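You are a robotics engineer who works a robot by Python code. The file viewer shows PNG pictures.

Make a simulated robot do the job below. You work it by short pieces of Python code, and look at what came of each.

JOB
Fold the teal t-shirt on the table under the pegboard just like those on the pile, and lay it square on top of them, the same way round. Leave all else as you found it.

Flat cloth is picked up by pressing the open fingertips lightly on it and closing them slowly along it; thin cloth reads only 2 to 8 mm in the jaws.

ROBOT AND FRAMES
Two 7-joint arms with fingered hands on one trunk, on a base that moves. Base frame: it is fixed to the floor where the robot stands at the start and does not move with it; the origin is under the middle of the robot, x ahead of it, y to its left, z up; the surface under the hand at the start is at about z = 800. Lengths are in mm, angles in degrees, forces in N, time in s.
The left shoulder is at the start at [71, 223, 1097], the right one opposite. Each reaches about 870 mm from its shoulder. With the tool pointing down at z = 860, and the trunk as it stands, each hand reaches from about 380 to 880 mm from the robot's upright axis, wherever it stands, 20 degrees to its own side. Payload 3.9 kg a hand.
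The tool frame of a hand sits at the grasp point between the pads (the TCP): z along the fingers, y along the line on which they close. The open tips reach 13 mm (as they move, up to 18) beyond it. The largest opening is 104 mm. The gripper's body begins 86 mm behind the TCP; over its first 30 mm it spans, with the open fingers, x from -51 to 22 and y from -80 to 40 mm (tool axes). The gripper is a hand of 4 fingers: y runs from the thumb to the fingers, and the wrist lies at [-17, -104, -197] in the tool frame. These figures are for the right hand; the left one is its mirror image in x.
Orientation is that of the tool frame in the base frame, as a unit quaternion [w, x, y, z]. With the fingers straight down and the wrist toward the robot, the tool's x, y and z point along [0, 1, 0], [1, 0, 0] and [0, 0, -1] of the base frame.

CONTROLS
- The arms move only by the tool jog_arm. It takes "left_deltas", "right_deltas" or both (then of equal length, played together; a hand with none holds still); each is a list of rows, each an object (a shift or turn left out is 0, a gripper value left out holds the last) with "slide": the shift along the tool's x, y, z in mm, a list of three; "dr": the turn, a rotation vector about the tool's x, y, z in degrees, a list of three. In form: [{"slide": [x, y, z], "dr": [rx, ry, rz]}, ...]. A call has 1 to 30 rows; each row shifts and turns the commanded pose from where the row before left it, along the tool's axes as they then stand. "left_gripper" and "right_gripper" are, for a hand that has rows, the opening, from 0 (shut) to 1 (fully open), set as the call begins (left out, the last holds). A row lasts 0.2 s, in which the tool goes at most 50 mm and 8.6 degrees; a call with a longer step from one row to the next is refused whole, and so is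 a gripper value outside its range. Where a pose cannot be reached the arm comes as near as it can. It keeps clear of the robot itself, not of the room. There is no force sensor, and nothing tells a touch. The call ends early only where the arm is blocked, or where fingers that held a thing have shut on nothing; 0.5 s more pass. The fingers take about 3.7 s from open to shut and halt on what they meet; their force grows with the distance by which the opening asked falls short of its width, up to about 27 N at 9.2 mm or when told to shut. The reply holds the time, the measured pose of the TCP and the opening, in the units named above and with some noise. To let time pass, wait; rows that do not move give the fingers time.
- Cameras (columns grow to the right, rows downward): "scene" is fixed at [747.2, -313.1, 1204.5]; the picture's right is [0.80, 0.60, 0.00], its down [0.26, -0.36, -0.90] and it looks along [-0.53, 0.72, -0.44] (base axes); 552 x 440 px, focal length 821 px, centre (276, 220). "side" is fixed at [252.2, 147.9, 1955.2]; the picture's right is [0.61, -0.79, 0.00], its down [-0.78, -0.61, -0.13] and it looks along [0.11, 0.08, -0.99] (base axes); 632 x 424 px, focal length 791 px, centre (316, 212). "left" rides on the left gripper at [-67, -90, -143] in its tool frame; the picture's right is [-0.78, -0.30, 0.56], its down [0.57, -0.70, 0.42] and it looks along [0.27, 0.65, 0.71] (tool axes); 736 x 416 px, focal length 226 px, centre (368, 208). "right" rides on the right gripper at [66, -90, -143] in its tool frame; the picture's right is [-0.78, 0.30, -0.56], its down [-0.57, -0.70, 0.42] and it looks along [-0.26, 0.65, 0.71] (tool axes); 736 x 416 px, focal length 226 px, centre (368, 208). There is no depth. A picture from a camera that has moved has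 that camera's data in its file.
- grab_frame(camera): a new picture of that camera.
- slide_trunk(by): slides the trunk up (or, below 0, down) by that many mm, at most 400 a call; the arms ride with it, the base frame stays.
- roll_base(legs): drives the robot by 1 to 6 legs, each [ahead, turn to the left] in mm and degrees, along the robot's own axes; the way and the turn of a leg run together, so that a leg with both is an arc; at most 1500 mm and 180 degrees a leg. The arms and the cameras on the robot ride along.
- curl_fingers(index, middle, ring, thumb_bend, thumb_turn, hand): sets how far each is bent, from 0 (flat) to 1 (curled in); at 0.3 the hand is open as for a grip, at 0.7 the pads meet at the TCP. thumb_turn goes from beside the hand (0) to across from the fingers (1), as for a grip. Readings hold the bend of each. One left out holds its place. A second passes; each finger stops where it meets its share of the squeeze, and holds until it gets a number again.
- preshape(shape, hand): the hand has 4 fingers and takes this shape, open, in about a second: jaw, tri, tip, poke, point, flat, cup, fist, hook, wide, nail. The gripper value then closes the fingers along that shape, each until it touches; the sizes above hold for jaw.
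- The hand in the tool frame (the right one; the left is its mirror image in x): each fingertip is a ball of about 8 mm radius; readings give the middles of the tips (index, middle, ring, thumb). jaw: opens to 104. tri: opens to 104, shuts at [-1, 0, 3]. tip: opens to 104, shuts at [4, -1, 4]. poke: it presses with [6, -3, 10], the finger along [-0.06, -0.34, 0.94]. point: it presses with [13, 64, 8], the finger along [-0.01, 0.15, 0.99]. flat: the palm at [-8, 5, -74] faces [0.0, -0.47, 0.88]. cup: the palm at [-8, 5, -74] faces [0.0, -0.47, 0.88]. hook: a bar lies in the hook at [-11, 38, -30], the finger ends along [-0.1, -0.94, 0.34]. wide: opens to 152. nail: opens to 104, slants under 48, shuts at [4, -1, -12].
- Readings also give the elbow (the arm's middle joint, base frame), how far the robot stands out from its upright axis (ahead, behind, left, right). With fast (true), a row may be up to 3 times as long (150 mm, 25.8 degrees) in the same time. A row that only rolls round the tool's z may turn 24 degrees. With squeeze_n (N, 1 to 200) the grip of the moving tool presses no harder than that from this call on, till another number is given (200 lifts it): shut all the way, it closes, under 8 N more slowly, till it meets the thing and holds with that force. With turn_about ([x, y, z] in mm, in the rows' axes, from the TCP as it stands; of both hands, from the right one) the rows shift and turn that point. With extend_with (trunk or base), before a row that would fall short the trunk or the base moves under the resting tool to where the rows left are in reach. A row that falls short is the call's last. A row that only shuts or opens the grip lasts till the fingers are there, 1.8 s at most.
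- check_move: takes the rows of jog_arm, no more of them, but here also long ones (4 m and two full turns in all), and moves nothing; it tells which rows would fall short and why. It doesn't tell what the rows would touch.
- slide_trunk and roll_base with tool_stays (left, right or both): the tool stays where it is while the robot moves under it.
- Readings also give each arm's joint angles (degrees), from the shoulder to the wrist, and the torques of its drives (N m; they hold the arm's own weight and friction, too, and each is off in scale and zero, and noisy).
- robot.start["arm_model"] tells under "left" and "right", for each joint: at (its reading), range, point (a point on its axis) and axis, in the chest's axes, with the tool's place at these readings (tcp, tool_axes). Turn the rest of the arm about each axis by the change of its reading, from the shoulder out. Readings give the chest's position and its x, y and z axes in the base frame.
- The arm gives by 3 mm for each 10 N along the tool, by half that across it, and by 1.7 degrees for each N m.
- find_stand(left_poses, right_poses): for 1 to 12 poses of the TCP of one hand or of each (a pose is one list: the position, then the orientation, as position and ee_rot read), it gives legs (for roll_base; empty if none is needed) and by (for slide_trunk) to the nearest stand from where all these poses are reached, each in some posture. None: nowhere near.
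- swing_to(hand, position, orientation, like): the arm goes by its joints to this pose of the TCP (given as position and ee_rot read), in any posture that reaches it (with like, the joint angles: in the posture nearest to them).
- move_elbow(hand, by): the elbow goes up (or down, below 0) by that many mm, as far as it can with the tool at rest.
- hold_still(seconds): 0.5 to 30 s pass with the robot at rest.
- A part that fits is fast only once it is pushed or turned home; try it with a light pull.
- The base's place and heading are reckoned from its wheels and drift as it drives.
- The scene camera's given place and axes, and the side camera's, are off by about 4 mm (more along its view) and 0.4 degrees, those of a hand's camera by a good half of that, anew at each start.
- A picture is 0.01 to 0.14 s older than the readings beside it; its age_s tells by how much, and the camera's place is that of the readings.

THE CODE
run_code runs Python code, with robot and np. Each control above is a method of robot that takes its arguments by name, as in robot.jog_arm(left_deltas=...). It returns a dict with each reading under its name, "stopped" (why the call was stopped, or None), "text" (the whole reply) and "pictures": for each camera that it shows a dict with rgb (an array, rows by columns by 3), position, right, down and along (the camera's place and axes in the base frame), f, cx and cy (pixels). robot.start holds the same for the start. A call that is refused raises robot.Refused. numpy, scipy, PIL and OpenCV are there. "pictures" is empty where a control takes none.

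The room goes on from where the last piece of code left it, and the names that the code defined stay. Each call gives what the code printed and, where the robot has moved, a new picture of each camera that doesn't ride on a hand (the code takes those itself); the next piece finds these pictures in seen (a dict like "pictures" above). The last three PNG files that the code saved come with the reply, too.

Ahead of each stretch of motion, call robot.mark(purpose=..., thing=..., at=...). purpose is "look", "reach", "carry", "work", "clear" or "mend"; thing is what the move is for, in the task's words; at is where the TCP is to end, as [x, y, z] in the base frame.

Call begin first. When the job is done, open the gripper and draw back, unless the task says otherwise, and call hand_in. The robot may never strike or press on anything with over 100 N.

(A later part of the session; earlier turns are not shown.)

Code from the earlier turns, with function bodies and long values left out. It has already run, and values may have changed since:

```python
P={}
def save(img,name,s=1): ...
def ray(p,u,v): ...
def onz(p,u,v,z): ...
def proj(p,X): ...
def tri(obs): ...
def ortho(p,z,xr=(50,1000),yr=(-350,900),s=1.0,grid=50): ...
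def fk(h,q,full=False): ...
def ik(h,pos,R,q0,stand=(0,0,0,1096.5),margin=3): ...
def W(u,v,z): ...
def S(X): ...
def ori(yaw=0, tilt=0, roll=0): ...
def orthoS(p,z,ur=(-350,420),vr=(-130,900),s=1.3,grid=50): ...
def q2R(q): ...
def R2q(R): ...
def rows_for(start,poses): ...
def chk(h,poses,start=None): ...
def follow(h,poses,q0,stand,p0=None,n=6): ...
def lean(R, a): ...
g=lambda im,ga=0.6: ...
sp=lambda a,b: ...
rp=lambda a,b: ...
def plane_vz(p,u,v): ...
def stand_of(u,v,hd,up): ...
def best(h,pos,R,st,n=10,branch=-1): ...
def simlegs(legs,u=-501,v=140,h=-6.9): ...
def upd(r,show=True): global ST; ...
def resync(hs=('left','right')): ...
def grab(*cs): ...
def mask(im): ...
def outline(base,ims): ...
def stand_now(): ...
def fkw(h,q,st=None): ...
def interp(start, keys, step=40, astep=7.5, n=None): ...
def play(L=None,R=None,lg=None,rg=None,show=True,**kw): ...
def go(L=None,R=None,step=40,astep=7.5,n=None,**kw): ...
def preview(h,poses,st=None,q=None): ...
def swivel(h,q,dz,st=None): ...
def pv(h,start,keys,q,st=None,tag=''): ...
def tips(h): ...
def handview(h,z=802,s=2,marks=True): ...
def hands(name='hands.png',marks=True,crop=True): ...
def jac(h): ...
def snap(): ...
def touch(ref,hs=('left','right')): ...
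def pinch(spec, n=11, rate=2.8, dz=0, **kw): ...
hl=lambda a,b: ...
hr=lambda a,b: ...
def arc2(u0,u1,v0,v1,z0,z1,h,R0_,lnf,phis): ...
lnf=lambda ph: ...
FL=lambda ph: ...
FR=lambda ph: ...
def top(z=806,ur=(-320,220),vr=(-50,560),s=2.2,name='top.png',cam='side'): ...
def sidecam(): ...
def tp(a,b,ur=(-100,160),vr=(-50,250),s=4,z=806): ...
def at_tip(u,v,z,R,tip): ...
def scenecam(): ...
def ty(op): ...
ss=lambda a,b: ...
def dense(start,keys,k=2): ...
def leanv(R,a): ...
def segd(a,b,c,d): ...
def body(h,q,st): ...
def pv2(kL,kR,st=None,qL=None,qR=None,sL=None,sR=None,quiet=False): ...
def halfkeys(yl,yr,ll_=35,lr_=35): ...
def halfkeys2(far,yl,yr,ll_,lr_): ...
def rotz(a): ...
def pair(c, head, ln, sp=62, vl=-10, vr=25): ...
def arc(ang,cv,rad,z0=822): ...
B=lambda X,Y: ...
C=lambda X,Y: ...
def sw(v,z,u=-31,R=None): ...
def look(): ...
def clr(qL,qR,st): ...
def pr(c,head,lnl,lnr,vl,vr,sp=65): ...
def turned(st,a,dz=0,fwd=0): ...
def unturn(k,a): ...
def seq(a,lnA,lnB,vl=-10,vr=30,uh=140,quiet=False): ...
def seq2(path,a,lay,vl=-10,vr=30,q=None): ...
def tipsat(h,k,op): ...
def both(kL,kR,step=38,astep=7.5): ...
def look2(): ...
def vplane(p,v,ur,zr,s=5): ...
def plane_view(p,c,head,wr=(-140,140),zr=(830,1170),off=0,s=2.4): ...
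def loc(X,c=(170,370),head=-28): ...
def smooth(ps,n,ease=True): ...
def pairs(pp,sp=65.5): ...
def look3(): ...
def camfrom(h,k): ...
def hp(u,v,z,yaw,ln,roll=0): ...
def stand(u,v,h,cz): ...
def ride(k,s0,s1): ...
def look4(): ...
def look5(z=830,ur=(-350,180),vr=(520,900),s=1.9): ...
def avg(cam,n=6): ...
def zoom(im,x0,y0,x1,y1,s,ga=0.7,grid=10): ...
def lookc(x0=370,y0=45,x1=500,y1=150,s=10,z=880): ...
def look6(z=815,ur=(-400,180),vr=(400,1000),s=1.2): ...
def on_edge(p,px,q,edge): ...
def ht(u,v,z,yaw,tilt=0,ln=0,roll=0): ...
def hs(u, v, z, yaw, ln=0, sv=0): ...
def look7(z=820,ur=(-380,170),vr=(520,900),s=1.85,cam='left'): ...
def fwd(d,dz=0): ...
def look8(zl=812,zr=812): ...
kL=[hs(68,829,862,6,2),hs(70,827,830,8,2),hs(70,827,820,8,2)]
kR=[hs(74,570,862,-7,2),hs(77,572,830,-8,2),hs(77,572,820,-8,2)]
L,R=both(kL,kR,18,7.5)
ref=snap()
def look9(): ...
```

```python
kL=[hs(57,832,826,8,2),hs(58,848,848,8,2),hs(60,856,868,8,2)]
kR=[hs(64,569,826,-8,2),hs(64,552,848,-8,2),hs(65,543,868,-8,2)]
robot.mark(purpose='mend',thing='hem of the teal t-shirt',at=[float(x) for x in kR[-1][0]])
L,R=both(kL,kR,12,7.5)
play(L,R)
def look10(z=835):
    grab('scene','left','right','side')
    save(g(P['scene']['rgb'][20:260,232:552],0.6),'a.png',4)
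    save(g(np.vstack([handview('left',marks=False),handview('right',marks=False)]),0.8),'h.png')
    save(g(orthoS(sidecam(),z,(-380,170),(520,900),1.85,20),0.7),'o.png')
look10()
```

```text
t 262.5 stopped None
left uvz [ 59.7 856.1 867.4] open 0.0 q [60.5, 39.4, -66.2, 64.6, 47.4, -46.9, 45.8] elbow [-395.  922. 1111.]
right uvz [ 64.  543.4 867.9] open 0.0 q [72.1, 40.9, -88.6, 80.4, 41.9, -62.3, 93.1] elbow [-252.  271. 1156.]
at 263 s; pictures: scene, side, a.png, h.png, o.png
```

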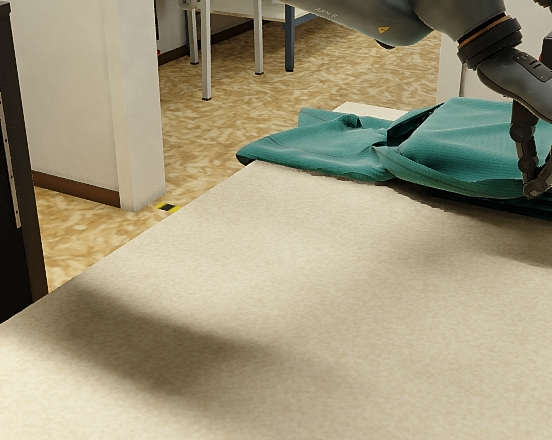

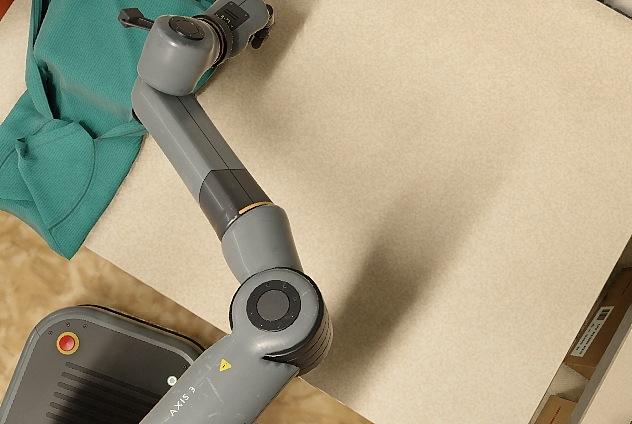

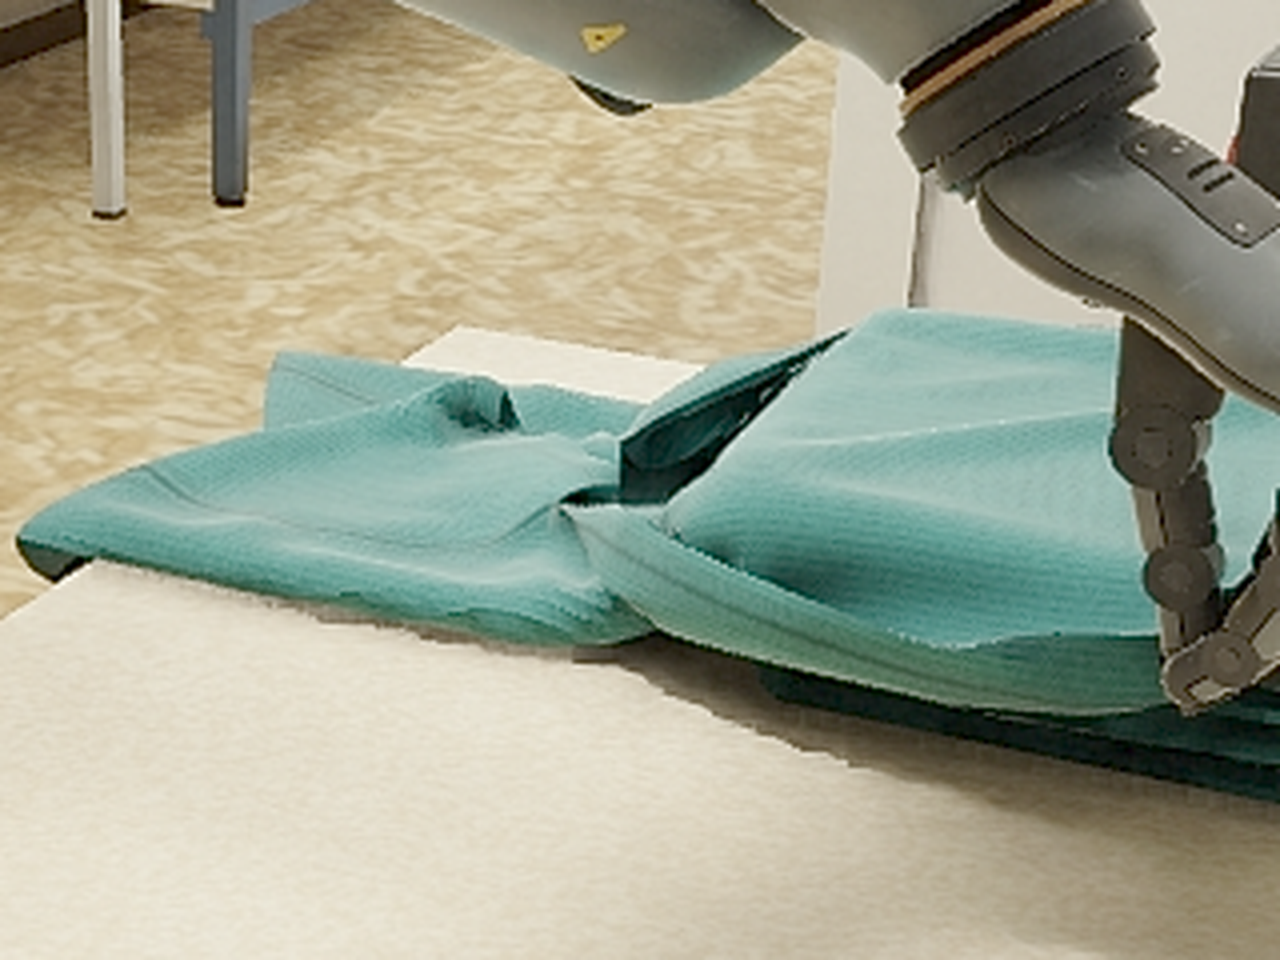

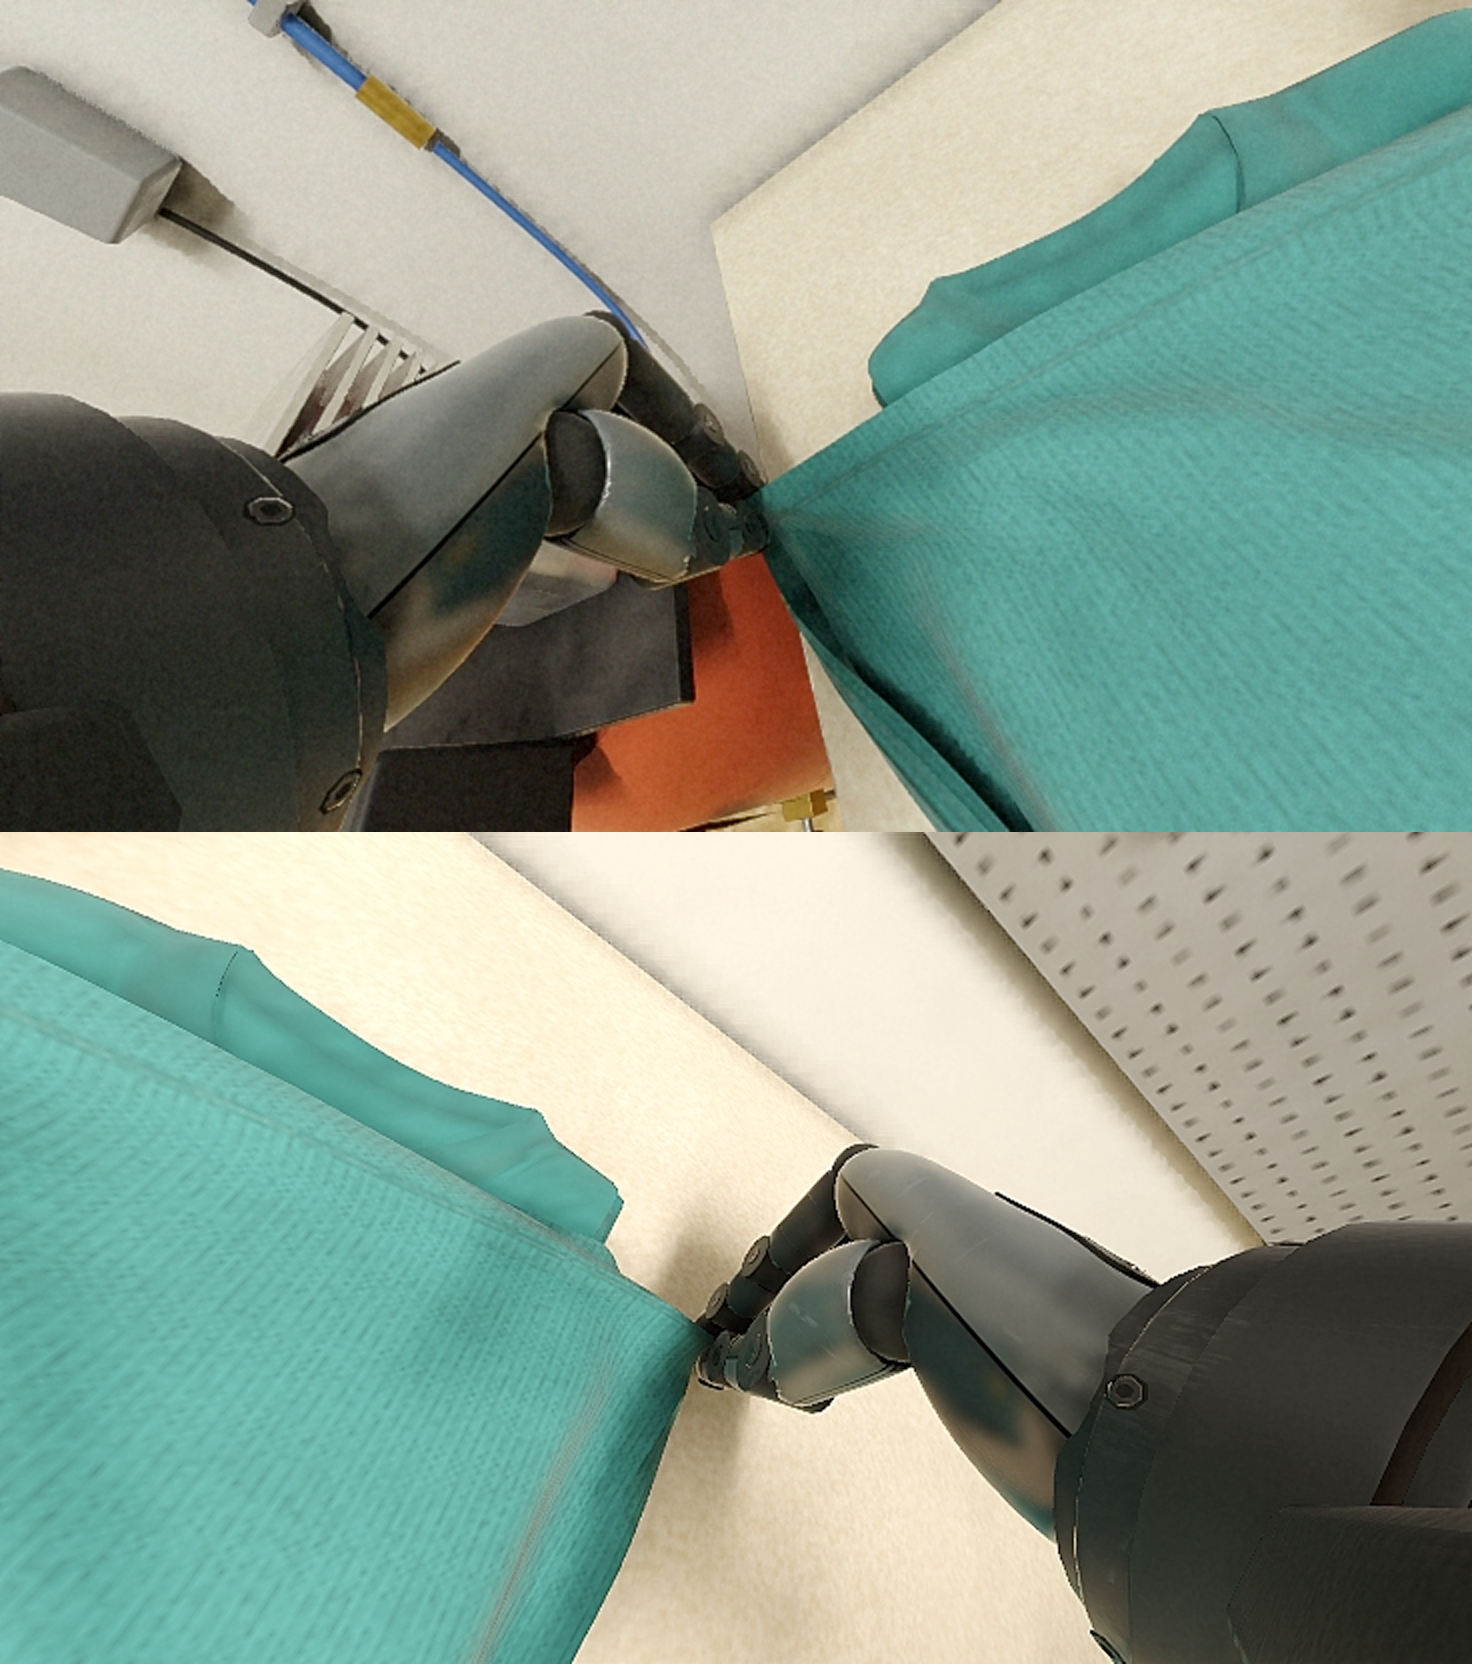

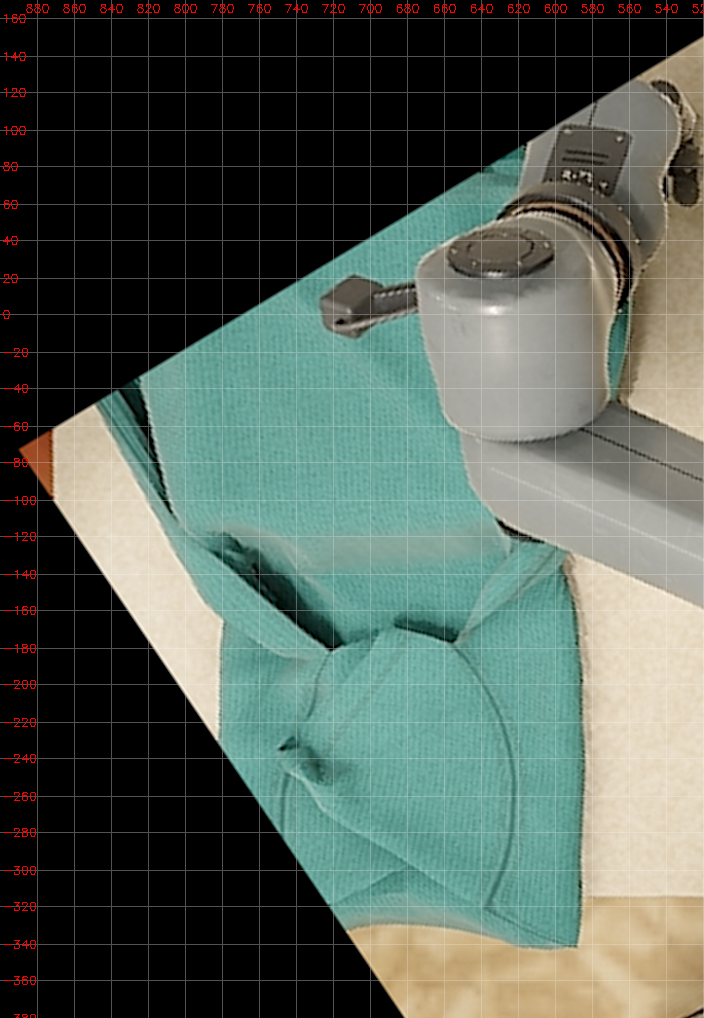

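```python
kL=[hs(63,862,880,8,3),hs(80,863,892,8,5),hs(95,863,898,8,7)]
kR=[hs(66,538,880,-8,3),hs(83,539,892,-8,5),hs(99,539,898,-8,7)]
robot.mark(purpose='mend',thing='hem of the teal t-shirt',at=[float(x) for x in kR[-1][0]])
L,R=both(kL,kR,9,7.5)
play(L,R)
look10()
```

```text
t 264.7 stopped None
left uvz [ 94.4 863.  897.2] open 0.0 q [63.7, 36.3, -65.0, 57.3, 47.6, -42.9, 42.9] elbow [-381.  906. 1120.]
right uvz [ 98.1 539.8 897.4] open 0.0 q [73.4, 40.4, -87.5, 76.5, 39.0, -60.6, 92.2] elbow [-249.  276. 1162.]
at 265 s; pictures: scene, side, a.png, h.png, o.png
```

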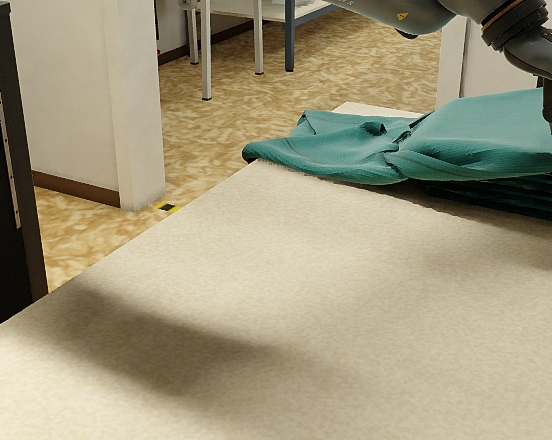

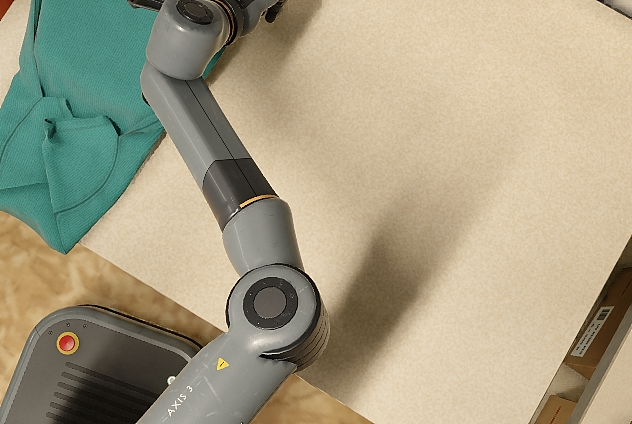

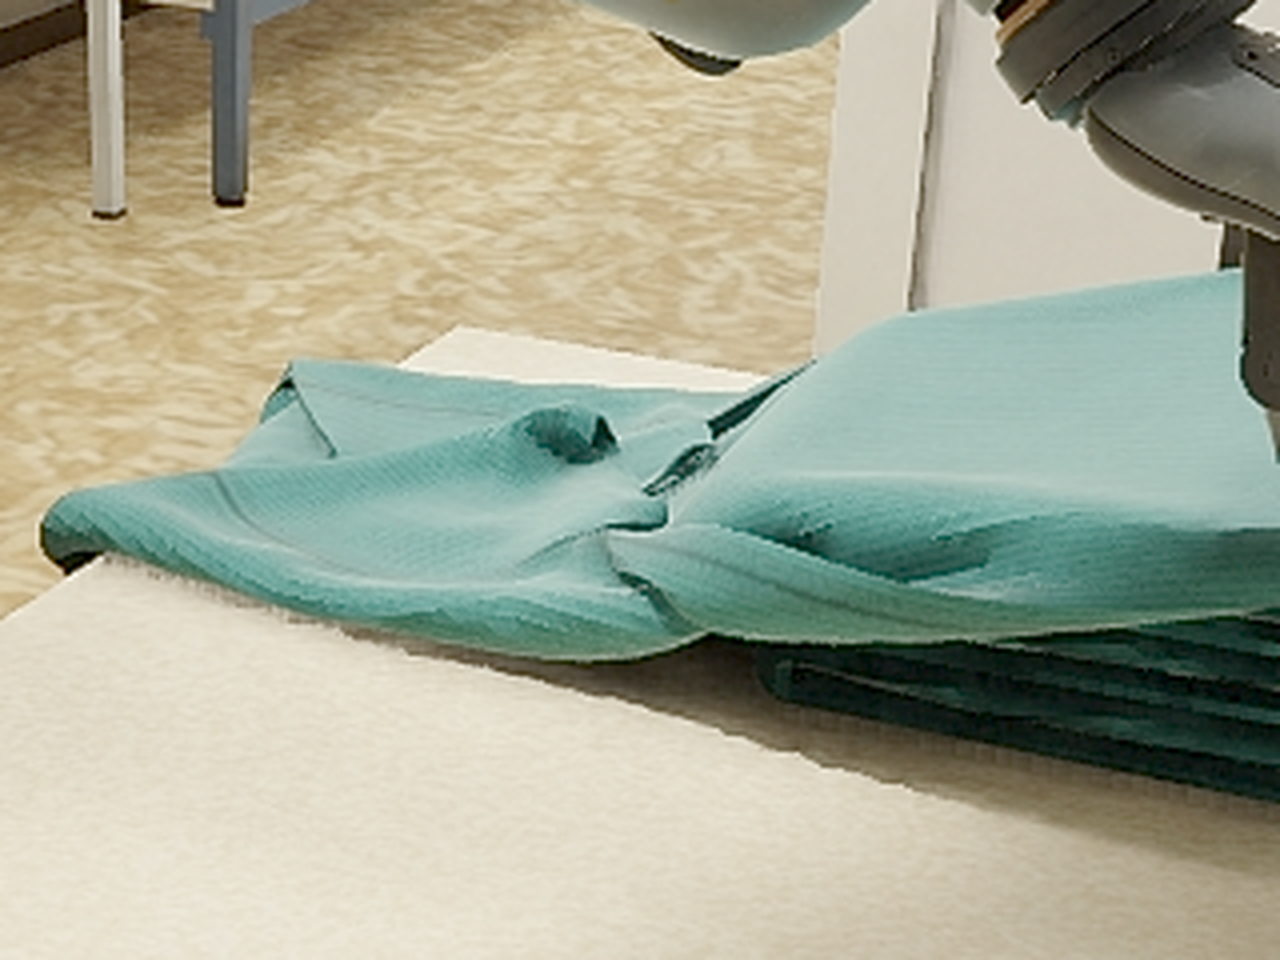

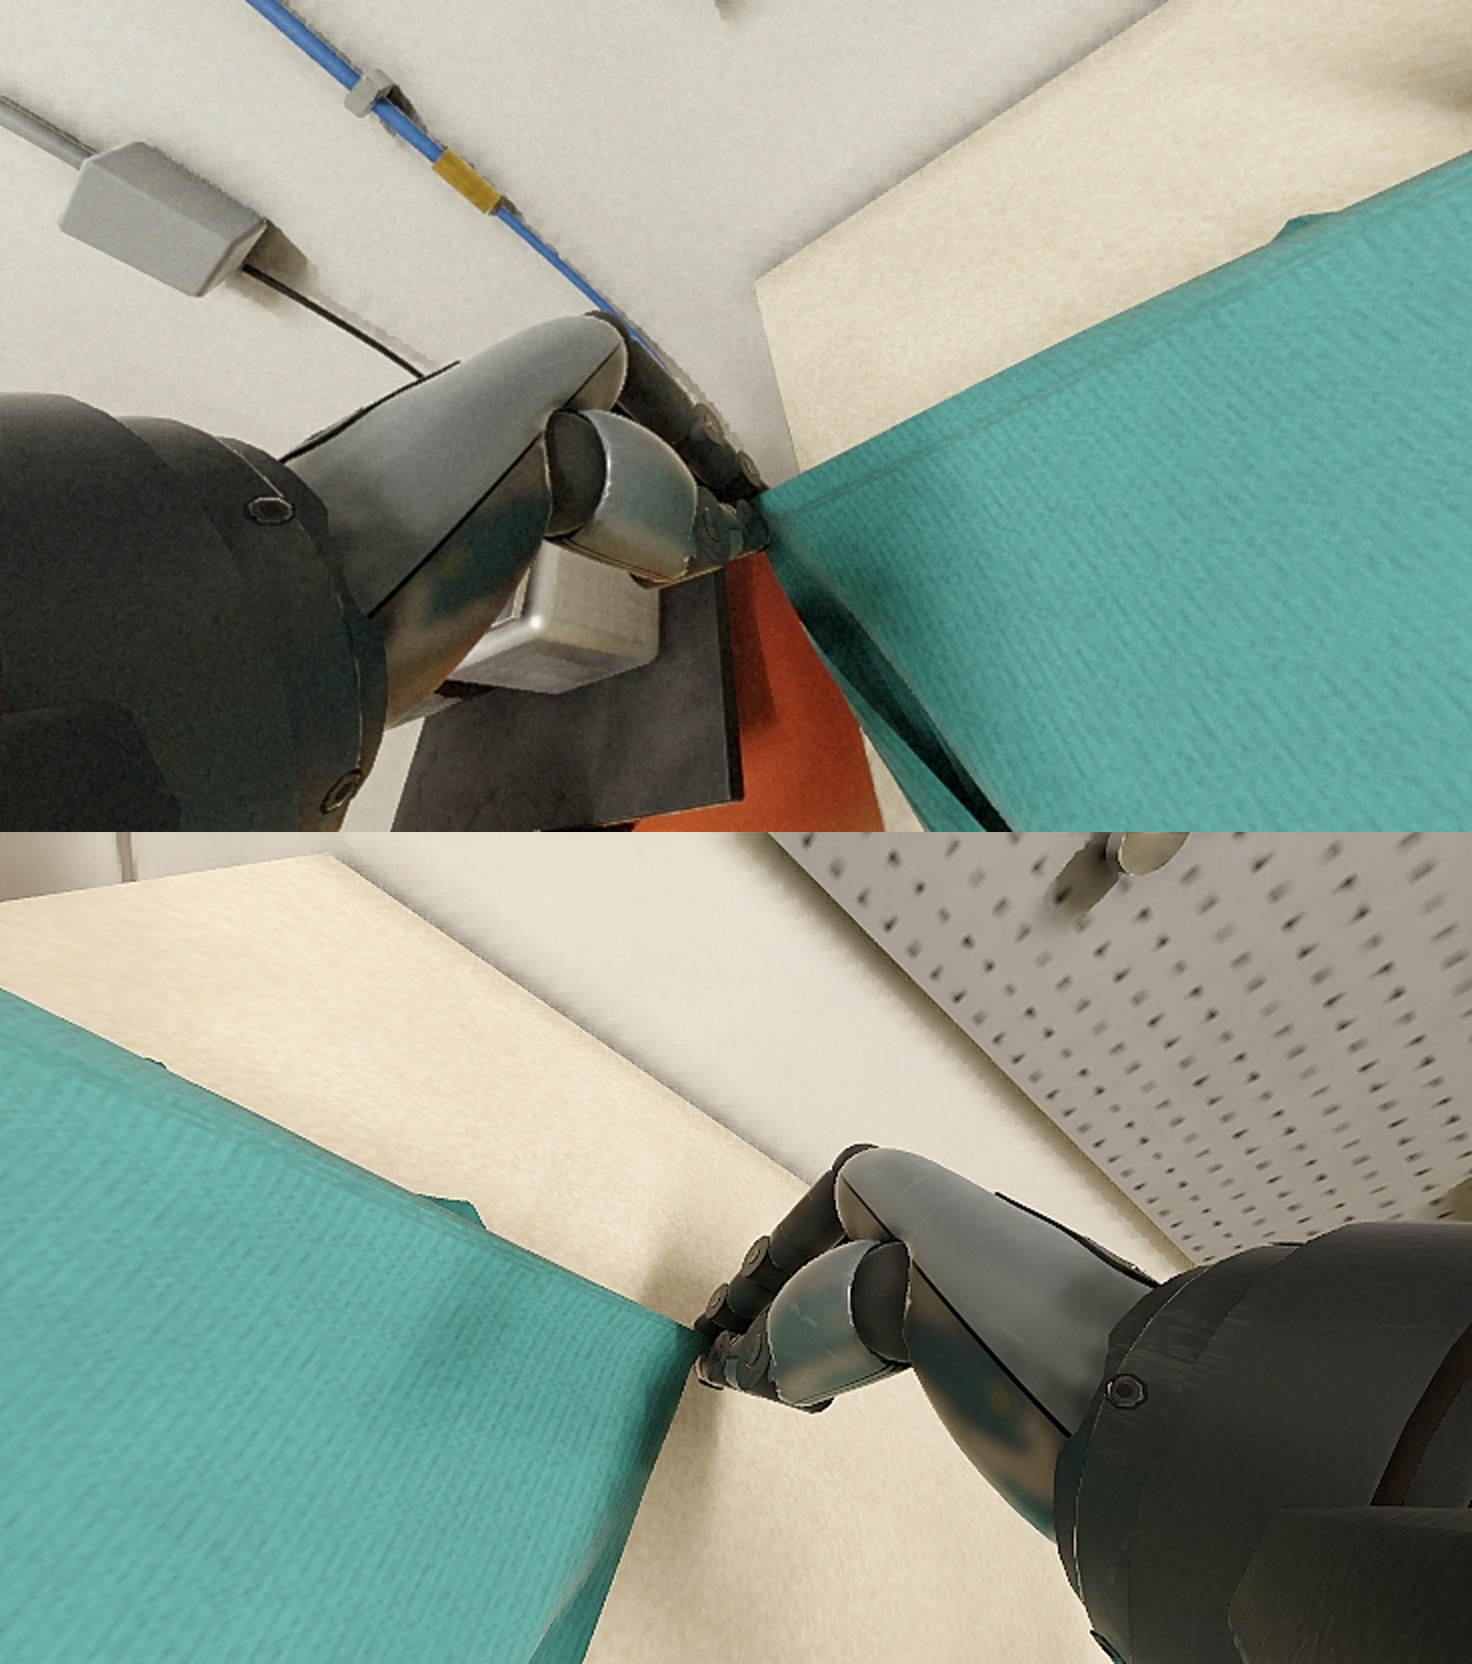

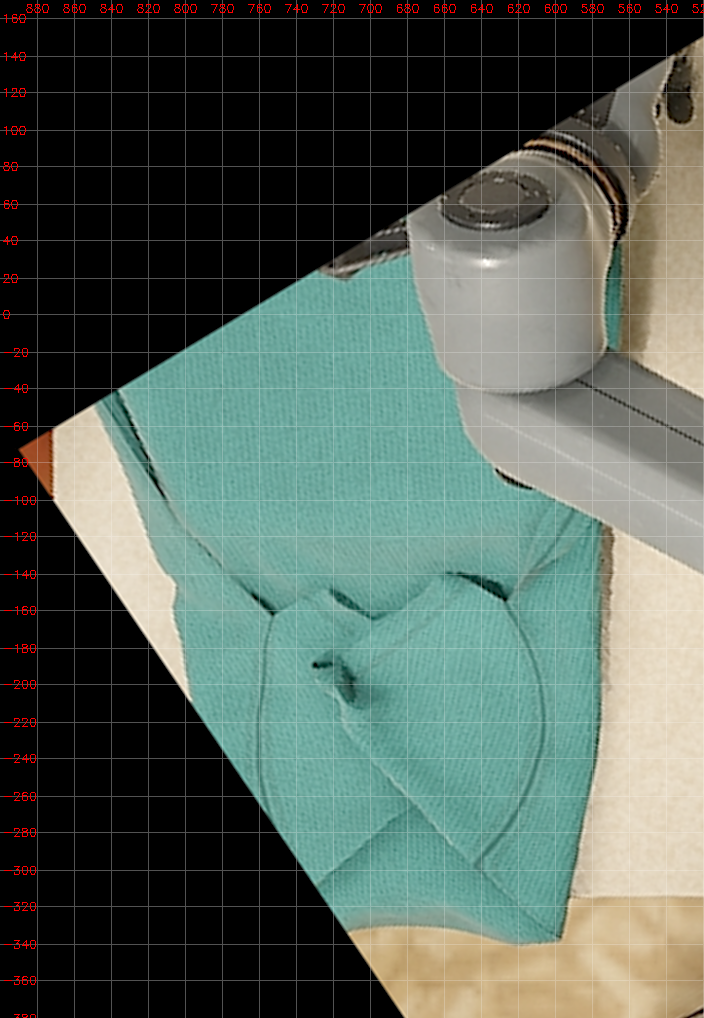

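```python
kL=[hs(96,850,908,12,7,-2),hs(96,826,921,20,7,-5),hs(96,796,925,28,7,-9),hs(96,765,912,34,7,-12),hs(96,746,890,38,7,-14)]
kR=[hs(100,540,890,-4,7),hs(100,540,882,2,7),hs(101,540,876,8,7),hs(101,540,874,12,7),hs(101,540,874,15,7)]
qL,qR=pv2(kL,kR);print(qL.round(),qR.round())
```

```text
[ 96. 850. 908.] [100. 540. 890.] err 0 0 marg (56, 4) (58, 6) clear 111 elL [-377.  900. 1121.] elR [-250.  273. 1160.] minv 273
[ 96. 826. 921.] [100. 540. 882.] err 0 0 marg (54, 2) (57, 3) clear 87 elL [-368.  885. 1122.] elR [-251.  267. 1159.] minv 267
[ 96. 796. 925.] [101. 540. 876.] err 0 0 marg (48, 2) (56, 3) clear 61 elL [-355.  855. 1121.] elR [-252.  263. 1159.] minv 263
[ 96. 765. 912.] [101. 540. 874.] err 0 0 marg (41, 2) (56, 3) clear 38 elL [-345.  815. 1116.] elR [-253.  260. 1160.] minv 260
[ 96. 746. 890.] [101. 540. 874.] err 0 0 marg (33, 2) (55, 3) clear 14 elL [-342.  776. 1109.] elR [-253.  257. 1163.] minv 257
[ 71.  10. -75.  40.  23. -69.  85.] [ 73.  44. -91.  76.  41. -41.  73.]
at 265 s; pictures: none, as the robot has not moved
```

```python
kL=[hs(96,850,908,11,7,-2),hs(96,826,921,16,7,-4),hs(96,796,925,21,7,-6),hs(96,765,912,25,7,-8),hs(96,746,890,28,7,-10)]
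kR=[hs(100,540,890,-4,7,-3),hs(100,540,882,2,7,-7),hs(101,540,876,8,7,-11),hs(101,540,874,12,7,-14),hs(101,540,874,15,7,-16)]
qL,qR=pv2(kL,kR);print(qL.round(),qR.round())
```

```text
[ 96. 850. 908.] [100. 540. 890.] err 0 0 marg (56, 4) (59, 3) clear 119 elL [-377.  901. 1121.] elR [-252.  265. 1158.] minv 265
[ 96. 826. 921.] [100. 540. 882.] err 0 0 marg (56, 2) (60, 3) clear 106 elL [-371.  890. 1123.] elR [-257.  249. 1154.] minv 249
[ 96. 796. 925.] [101. 540. 876.] err 0 0 marg (52, 2) (60, 3) clear 91 elL [-361.  870. 1122.] elR [-262.  237. 1149.] minv 237
[ 96. 765. 912.] [101. 540. 874.] err 0 0 marg (46, 2) (60, 3) clear 67 elL [-352.  842. 1116.] elR [-265.  229. 1146.] minv 229
[ 96. 746. 890.] [101. 540. 874.] err 0 0 marg (40, 2) (60, 3) clear 55 elL [-348.  814. 1108.] elR [-267.  224. 1145.] minv 224
[ 68.  17. -73.  50.  25. -64.  78.] [ 66.  49. -86.  77.  35. -27.  82.]
at 265 s; pictures: none, as the robot has not moved
```

```python
robot.mark(purpose='work',thing='left hem corner of the teal t-shirt',at=[float(x) for x in kL[-1][0]])
L,R=both(kL,kR,16,7.5)
play(L,R)
look10(860)
```

```text
t 267.7 stopped None
left uvz [ 96.7 746.1 889.8] open 0.0 q [68.7, 17.2, -72.8, 49.2, 25.2, -63.6, 77.3] elbow [-348.  812. 1108.]
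right uvz [100.3 539.7 872.9] open 0.0 q [65.8, 48.9, -86.6, 77.6, 34.5, -26.8, 83.2] elbow [-267.  224. 1145.]
at 268 s; pictures: scene, side, a.png, h.png, o.png
```

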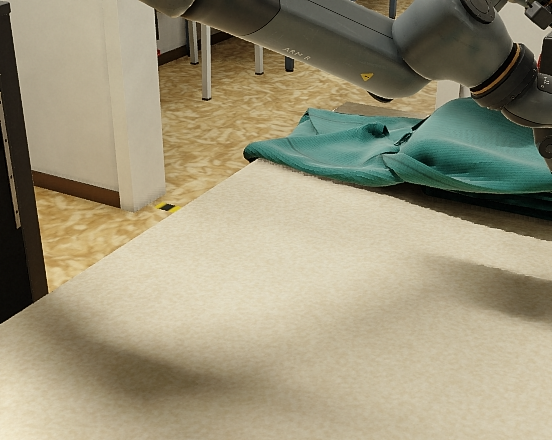

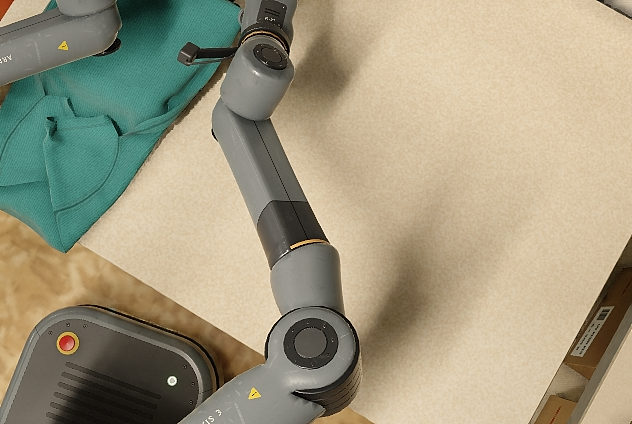

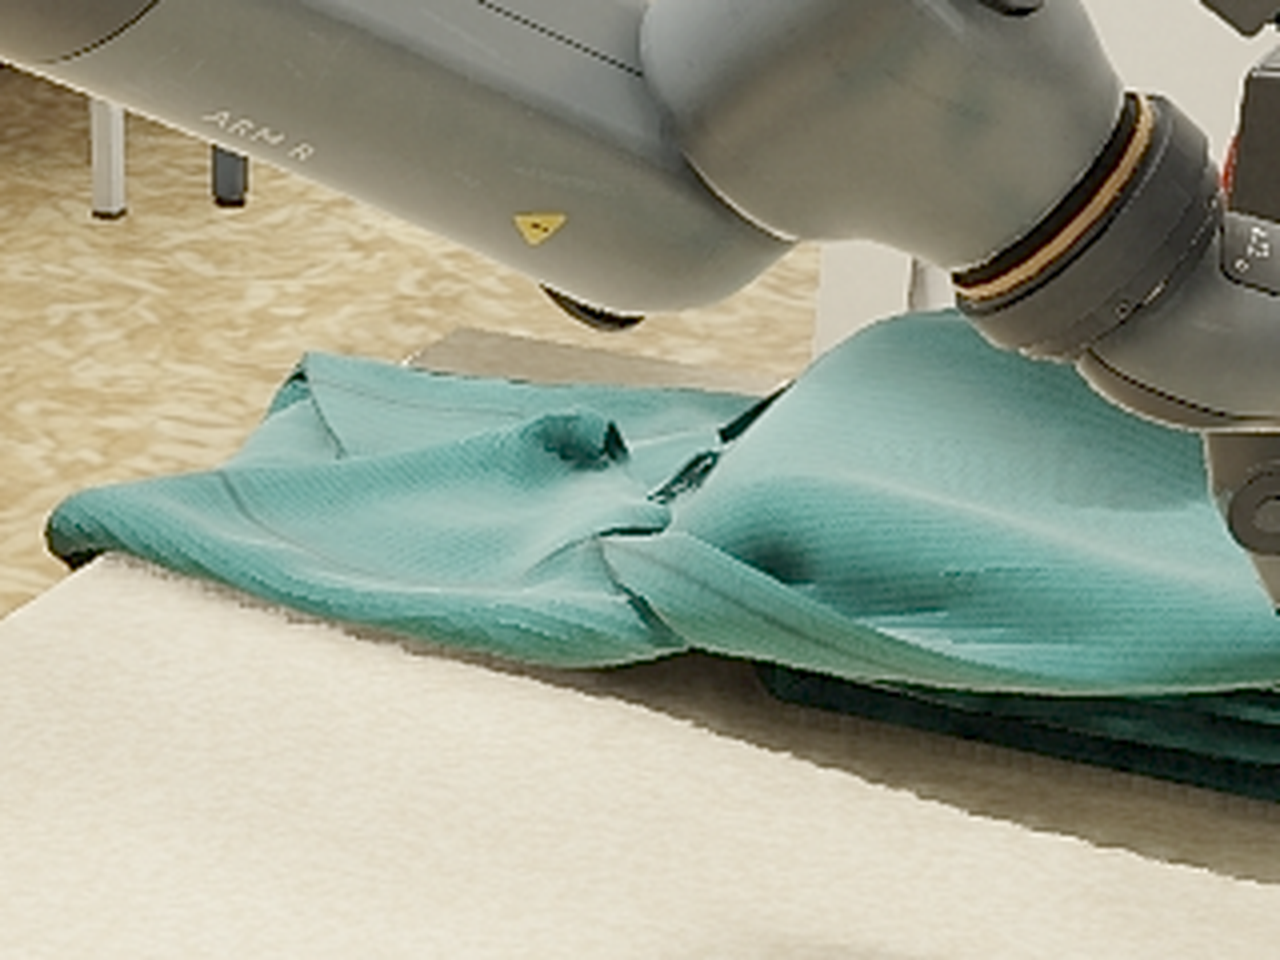

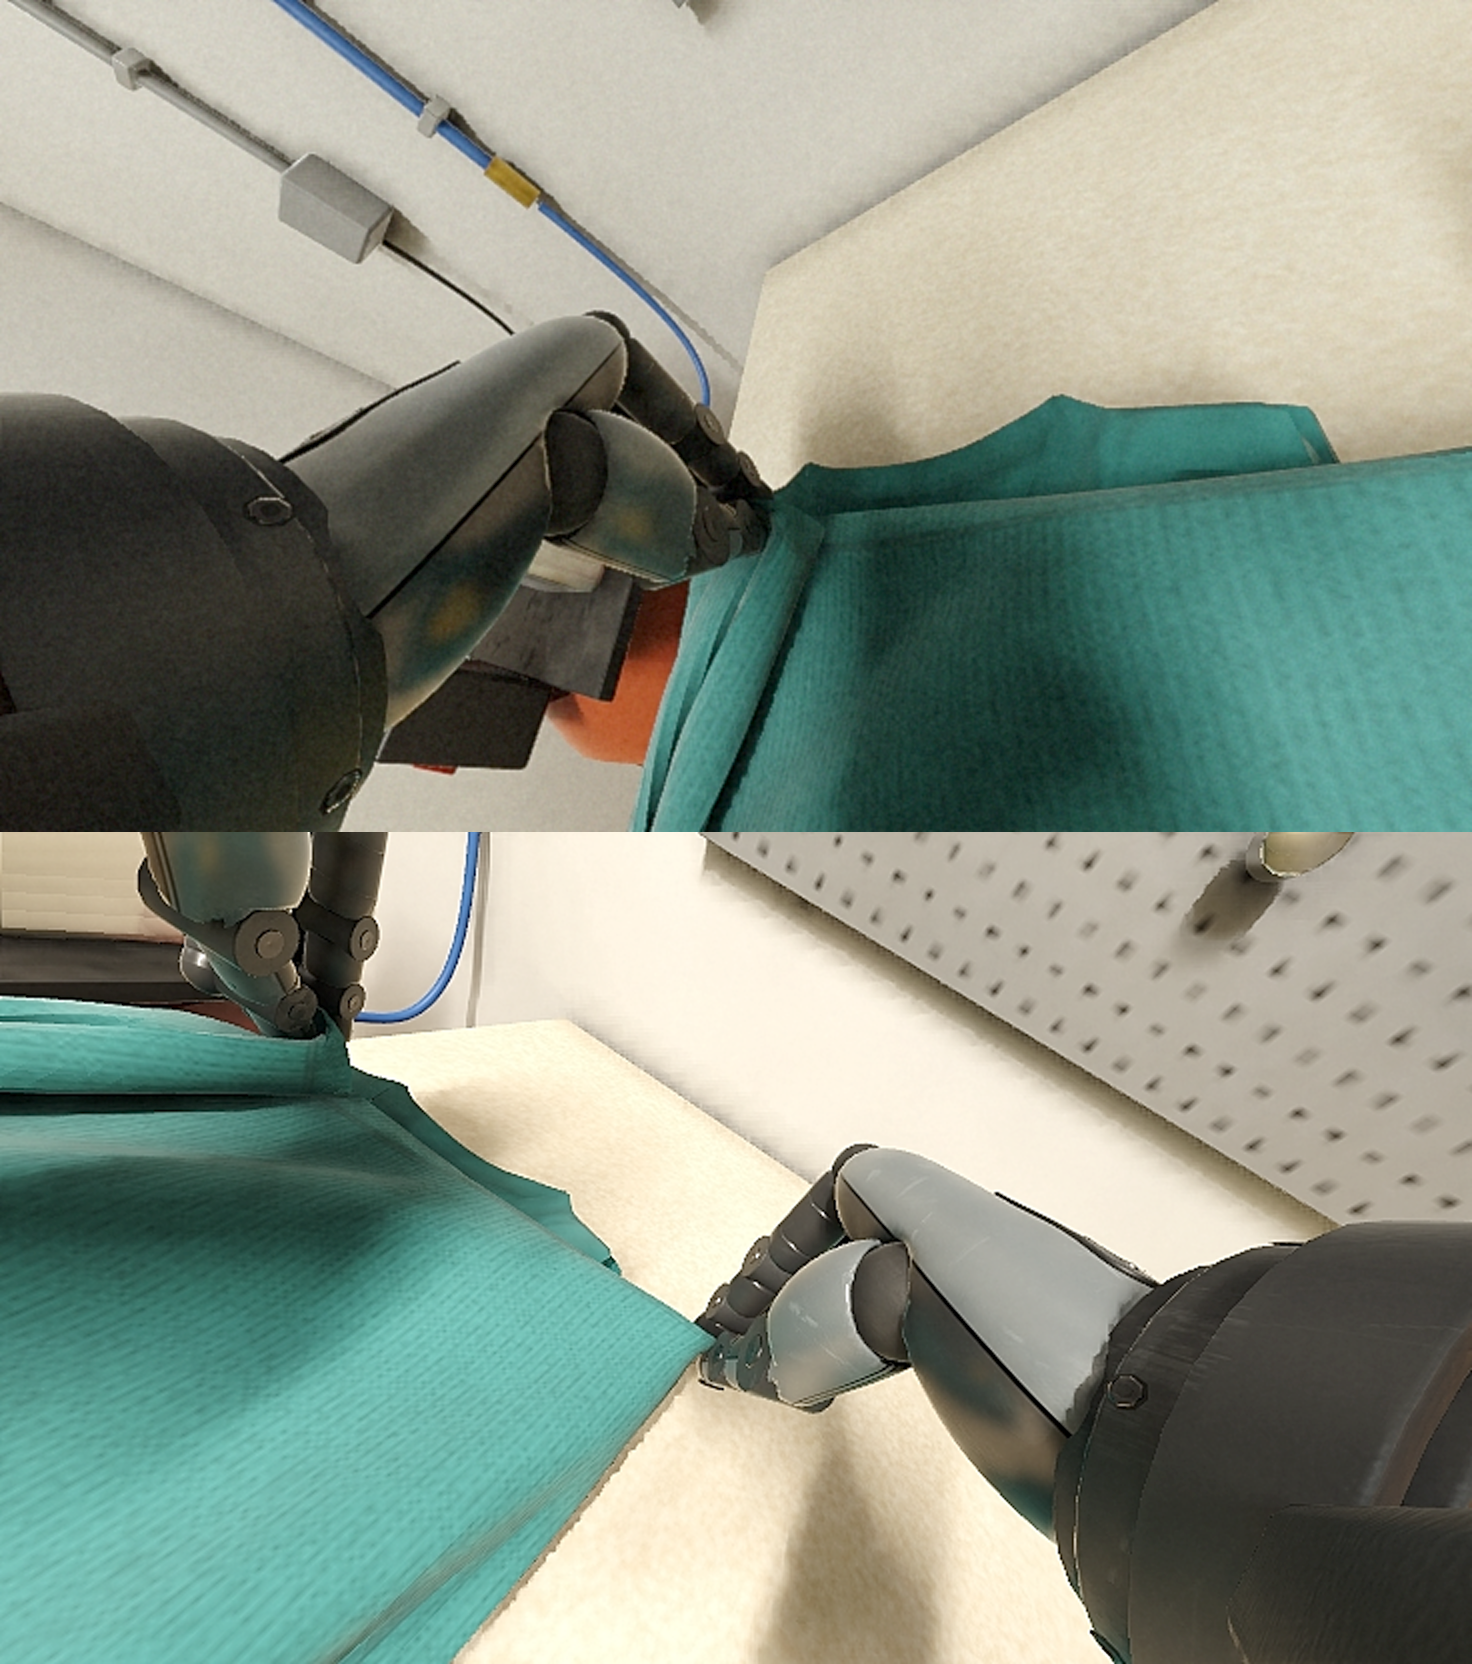

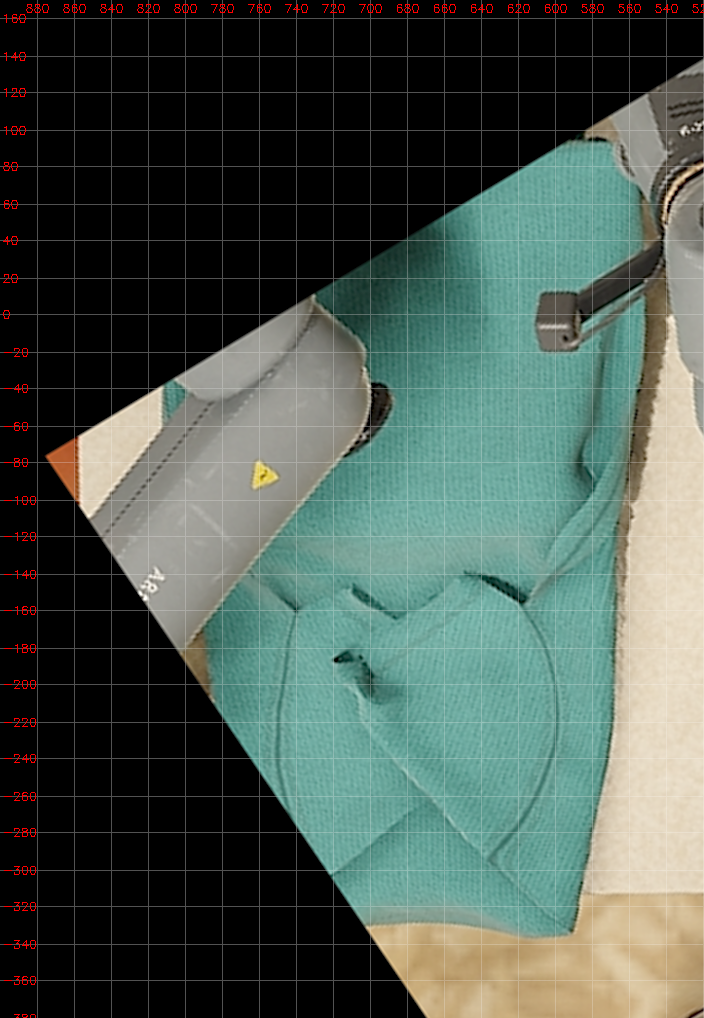

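```python
lc,rc=P['left'],P['right']
for n,o in {'slabNL':[(lc,403,232),(rc,203,127)],'slabNR':[(lc,530,198),(rc,284,180)],'slabCR':[(lc,654,204),(rc,305,210)],'Ztip':[(lc,412,261),(rc,175,131)]}.items():
    X,e=tri(o);print(n,S(X).round(1),e,[S(onz(*oo,857)).round().tolist() for oo in o])
for px in [(420,257),(500,250),(600,238),(730,224)]:print('hem',S(onz(lc,*px,862)).round())
for px in [(190,137),(240,174),(310,224)]:print('hemR',S(onz(rc,*px,862)).round())
print('Z edge',[S(onz(lc,*px,868)).round().tolist() for px in [(412,265),(390,325),(357,410)]])
print('outer',[S(onz(lc,*px,872)).round().tolist() for px in [(345,295),(335,350),(317,412)]])
save(np.hstack([zoom(P['left']['rgb'],290,210,450,416,4,0.6),zoom(P['right']['rgb'],0,20,220,226,4,0.7)]),'h.png')
```

```text
slabNL [126.2 741.7 858.1] [array([-1.1,  2.6]), array([ 3.1, -0.1])] [[129.0, 742.0, 857.0], [125.0, 744.0, 857.0]]
slabNR [125.2 640.6 863.9] [array([-0.7,  2.8]), array([ 1.8, -0.7])] [[132.0, 641.0, 857.0], [130.0, 645.0, 857.0]]
slabCR [100.  599.2 875.1] [array([-1.2,  3.9]), array([ 1.9, -0.9])] [[111.0, 595.0, 857.0], [114.0, 607.0, 857.0]]
Ztip [ 86.2 715.4 878.8] [array([-2.4,  5. ]), array([6.2, 0.1])] [[100.0, 729.0, 857.0], [100.0, 746.0, 857.0]]
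hem [100. 718. 862.]
hem [ 97. 661. 862.]
hem [ 96. 617. 862.]
hem [ 95. 582. 862.]
hemR [100. 728. 862.]
hemR [100. 668. 862.]
hemR [100. 592. 862.]
Z edge [[91.0, 721.0, 868.0], [49.0, 736.0, 868.0], [-1.0, 756.0, 868.0]]
outer [[70.0, 787.0, 872.0], [28.0, 785.0, 872.0], [-10.0, 790.0, 872.0]]
at 268 s; pictures: h.png
```

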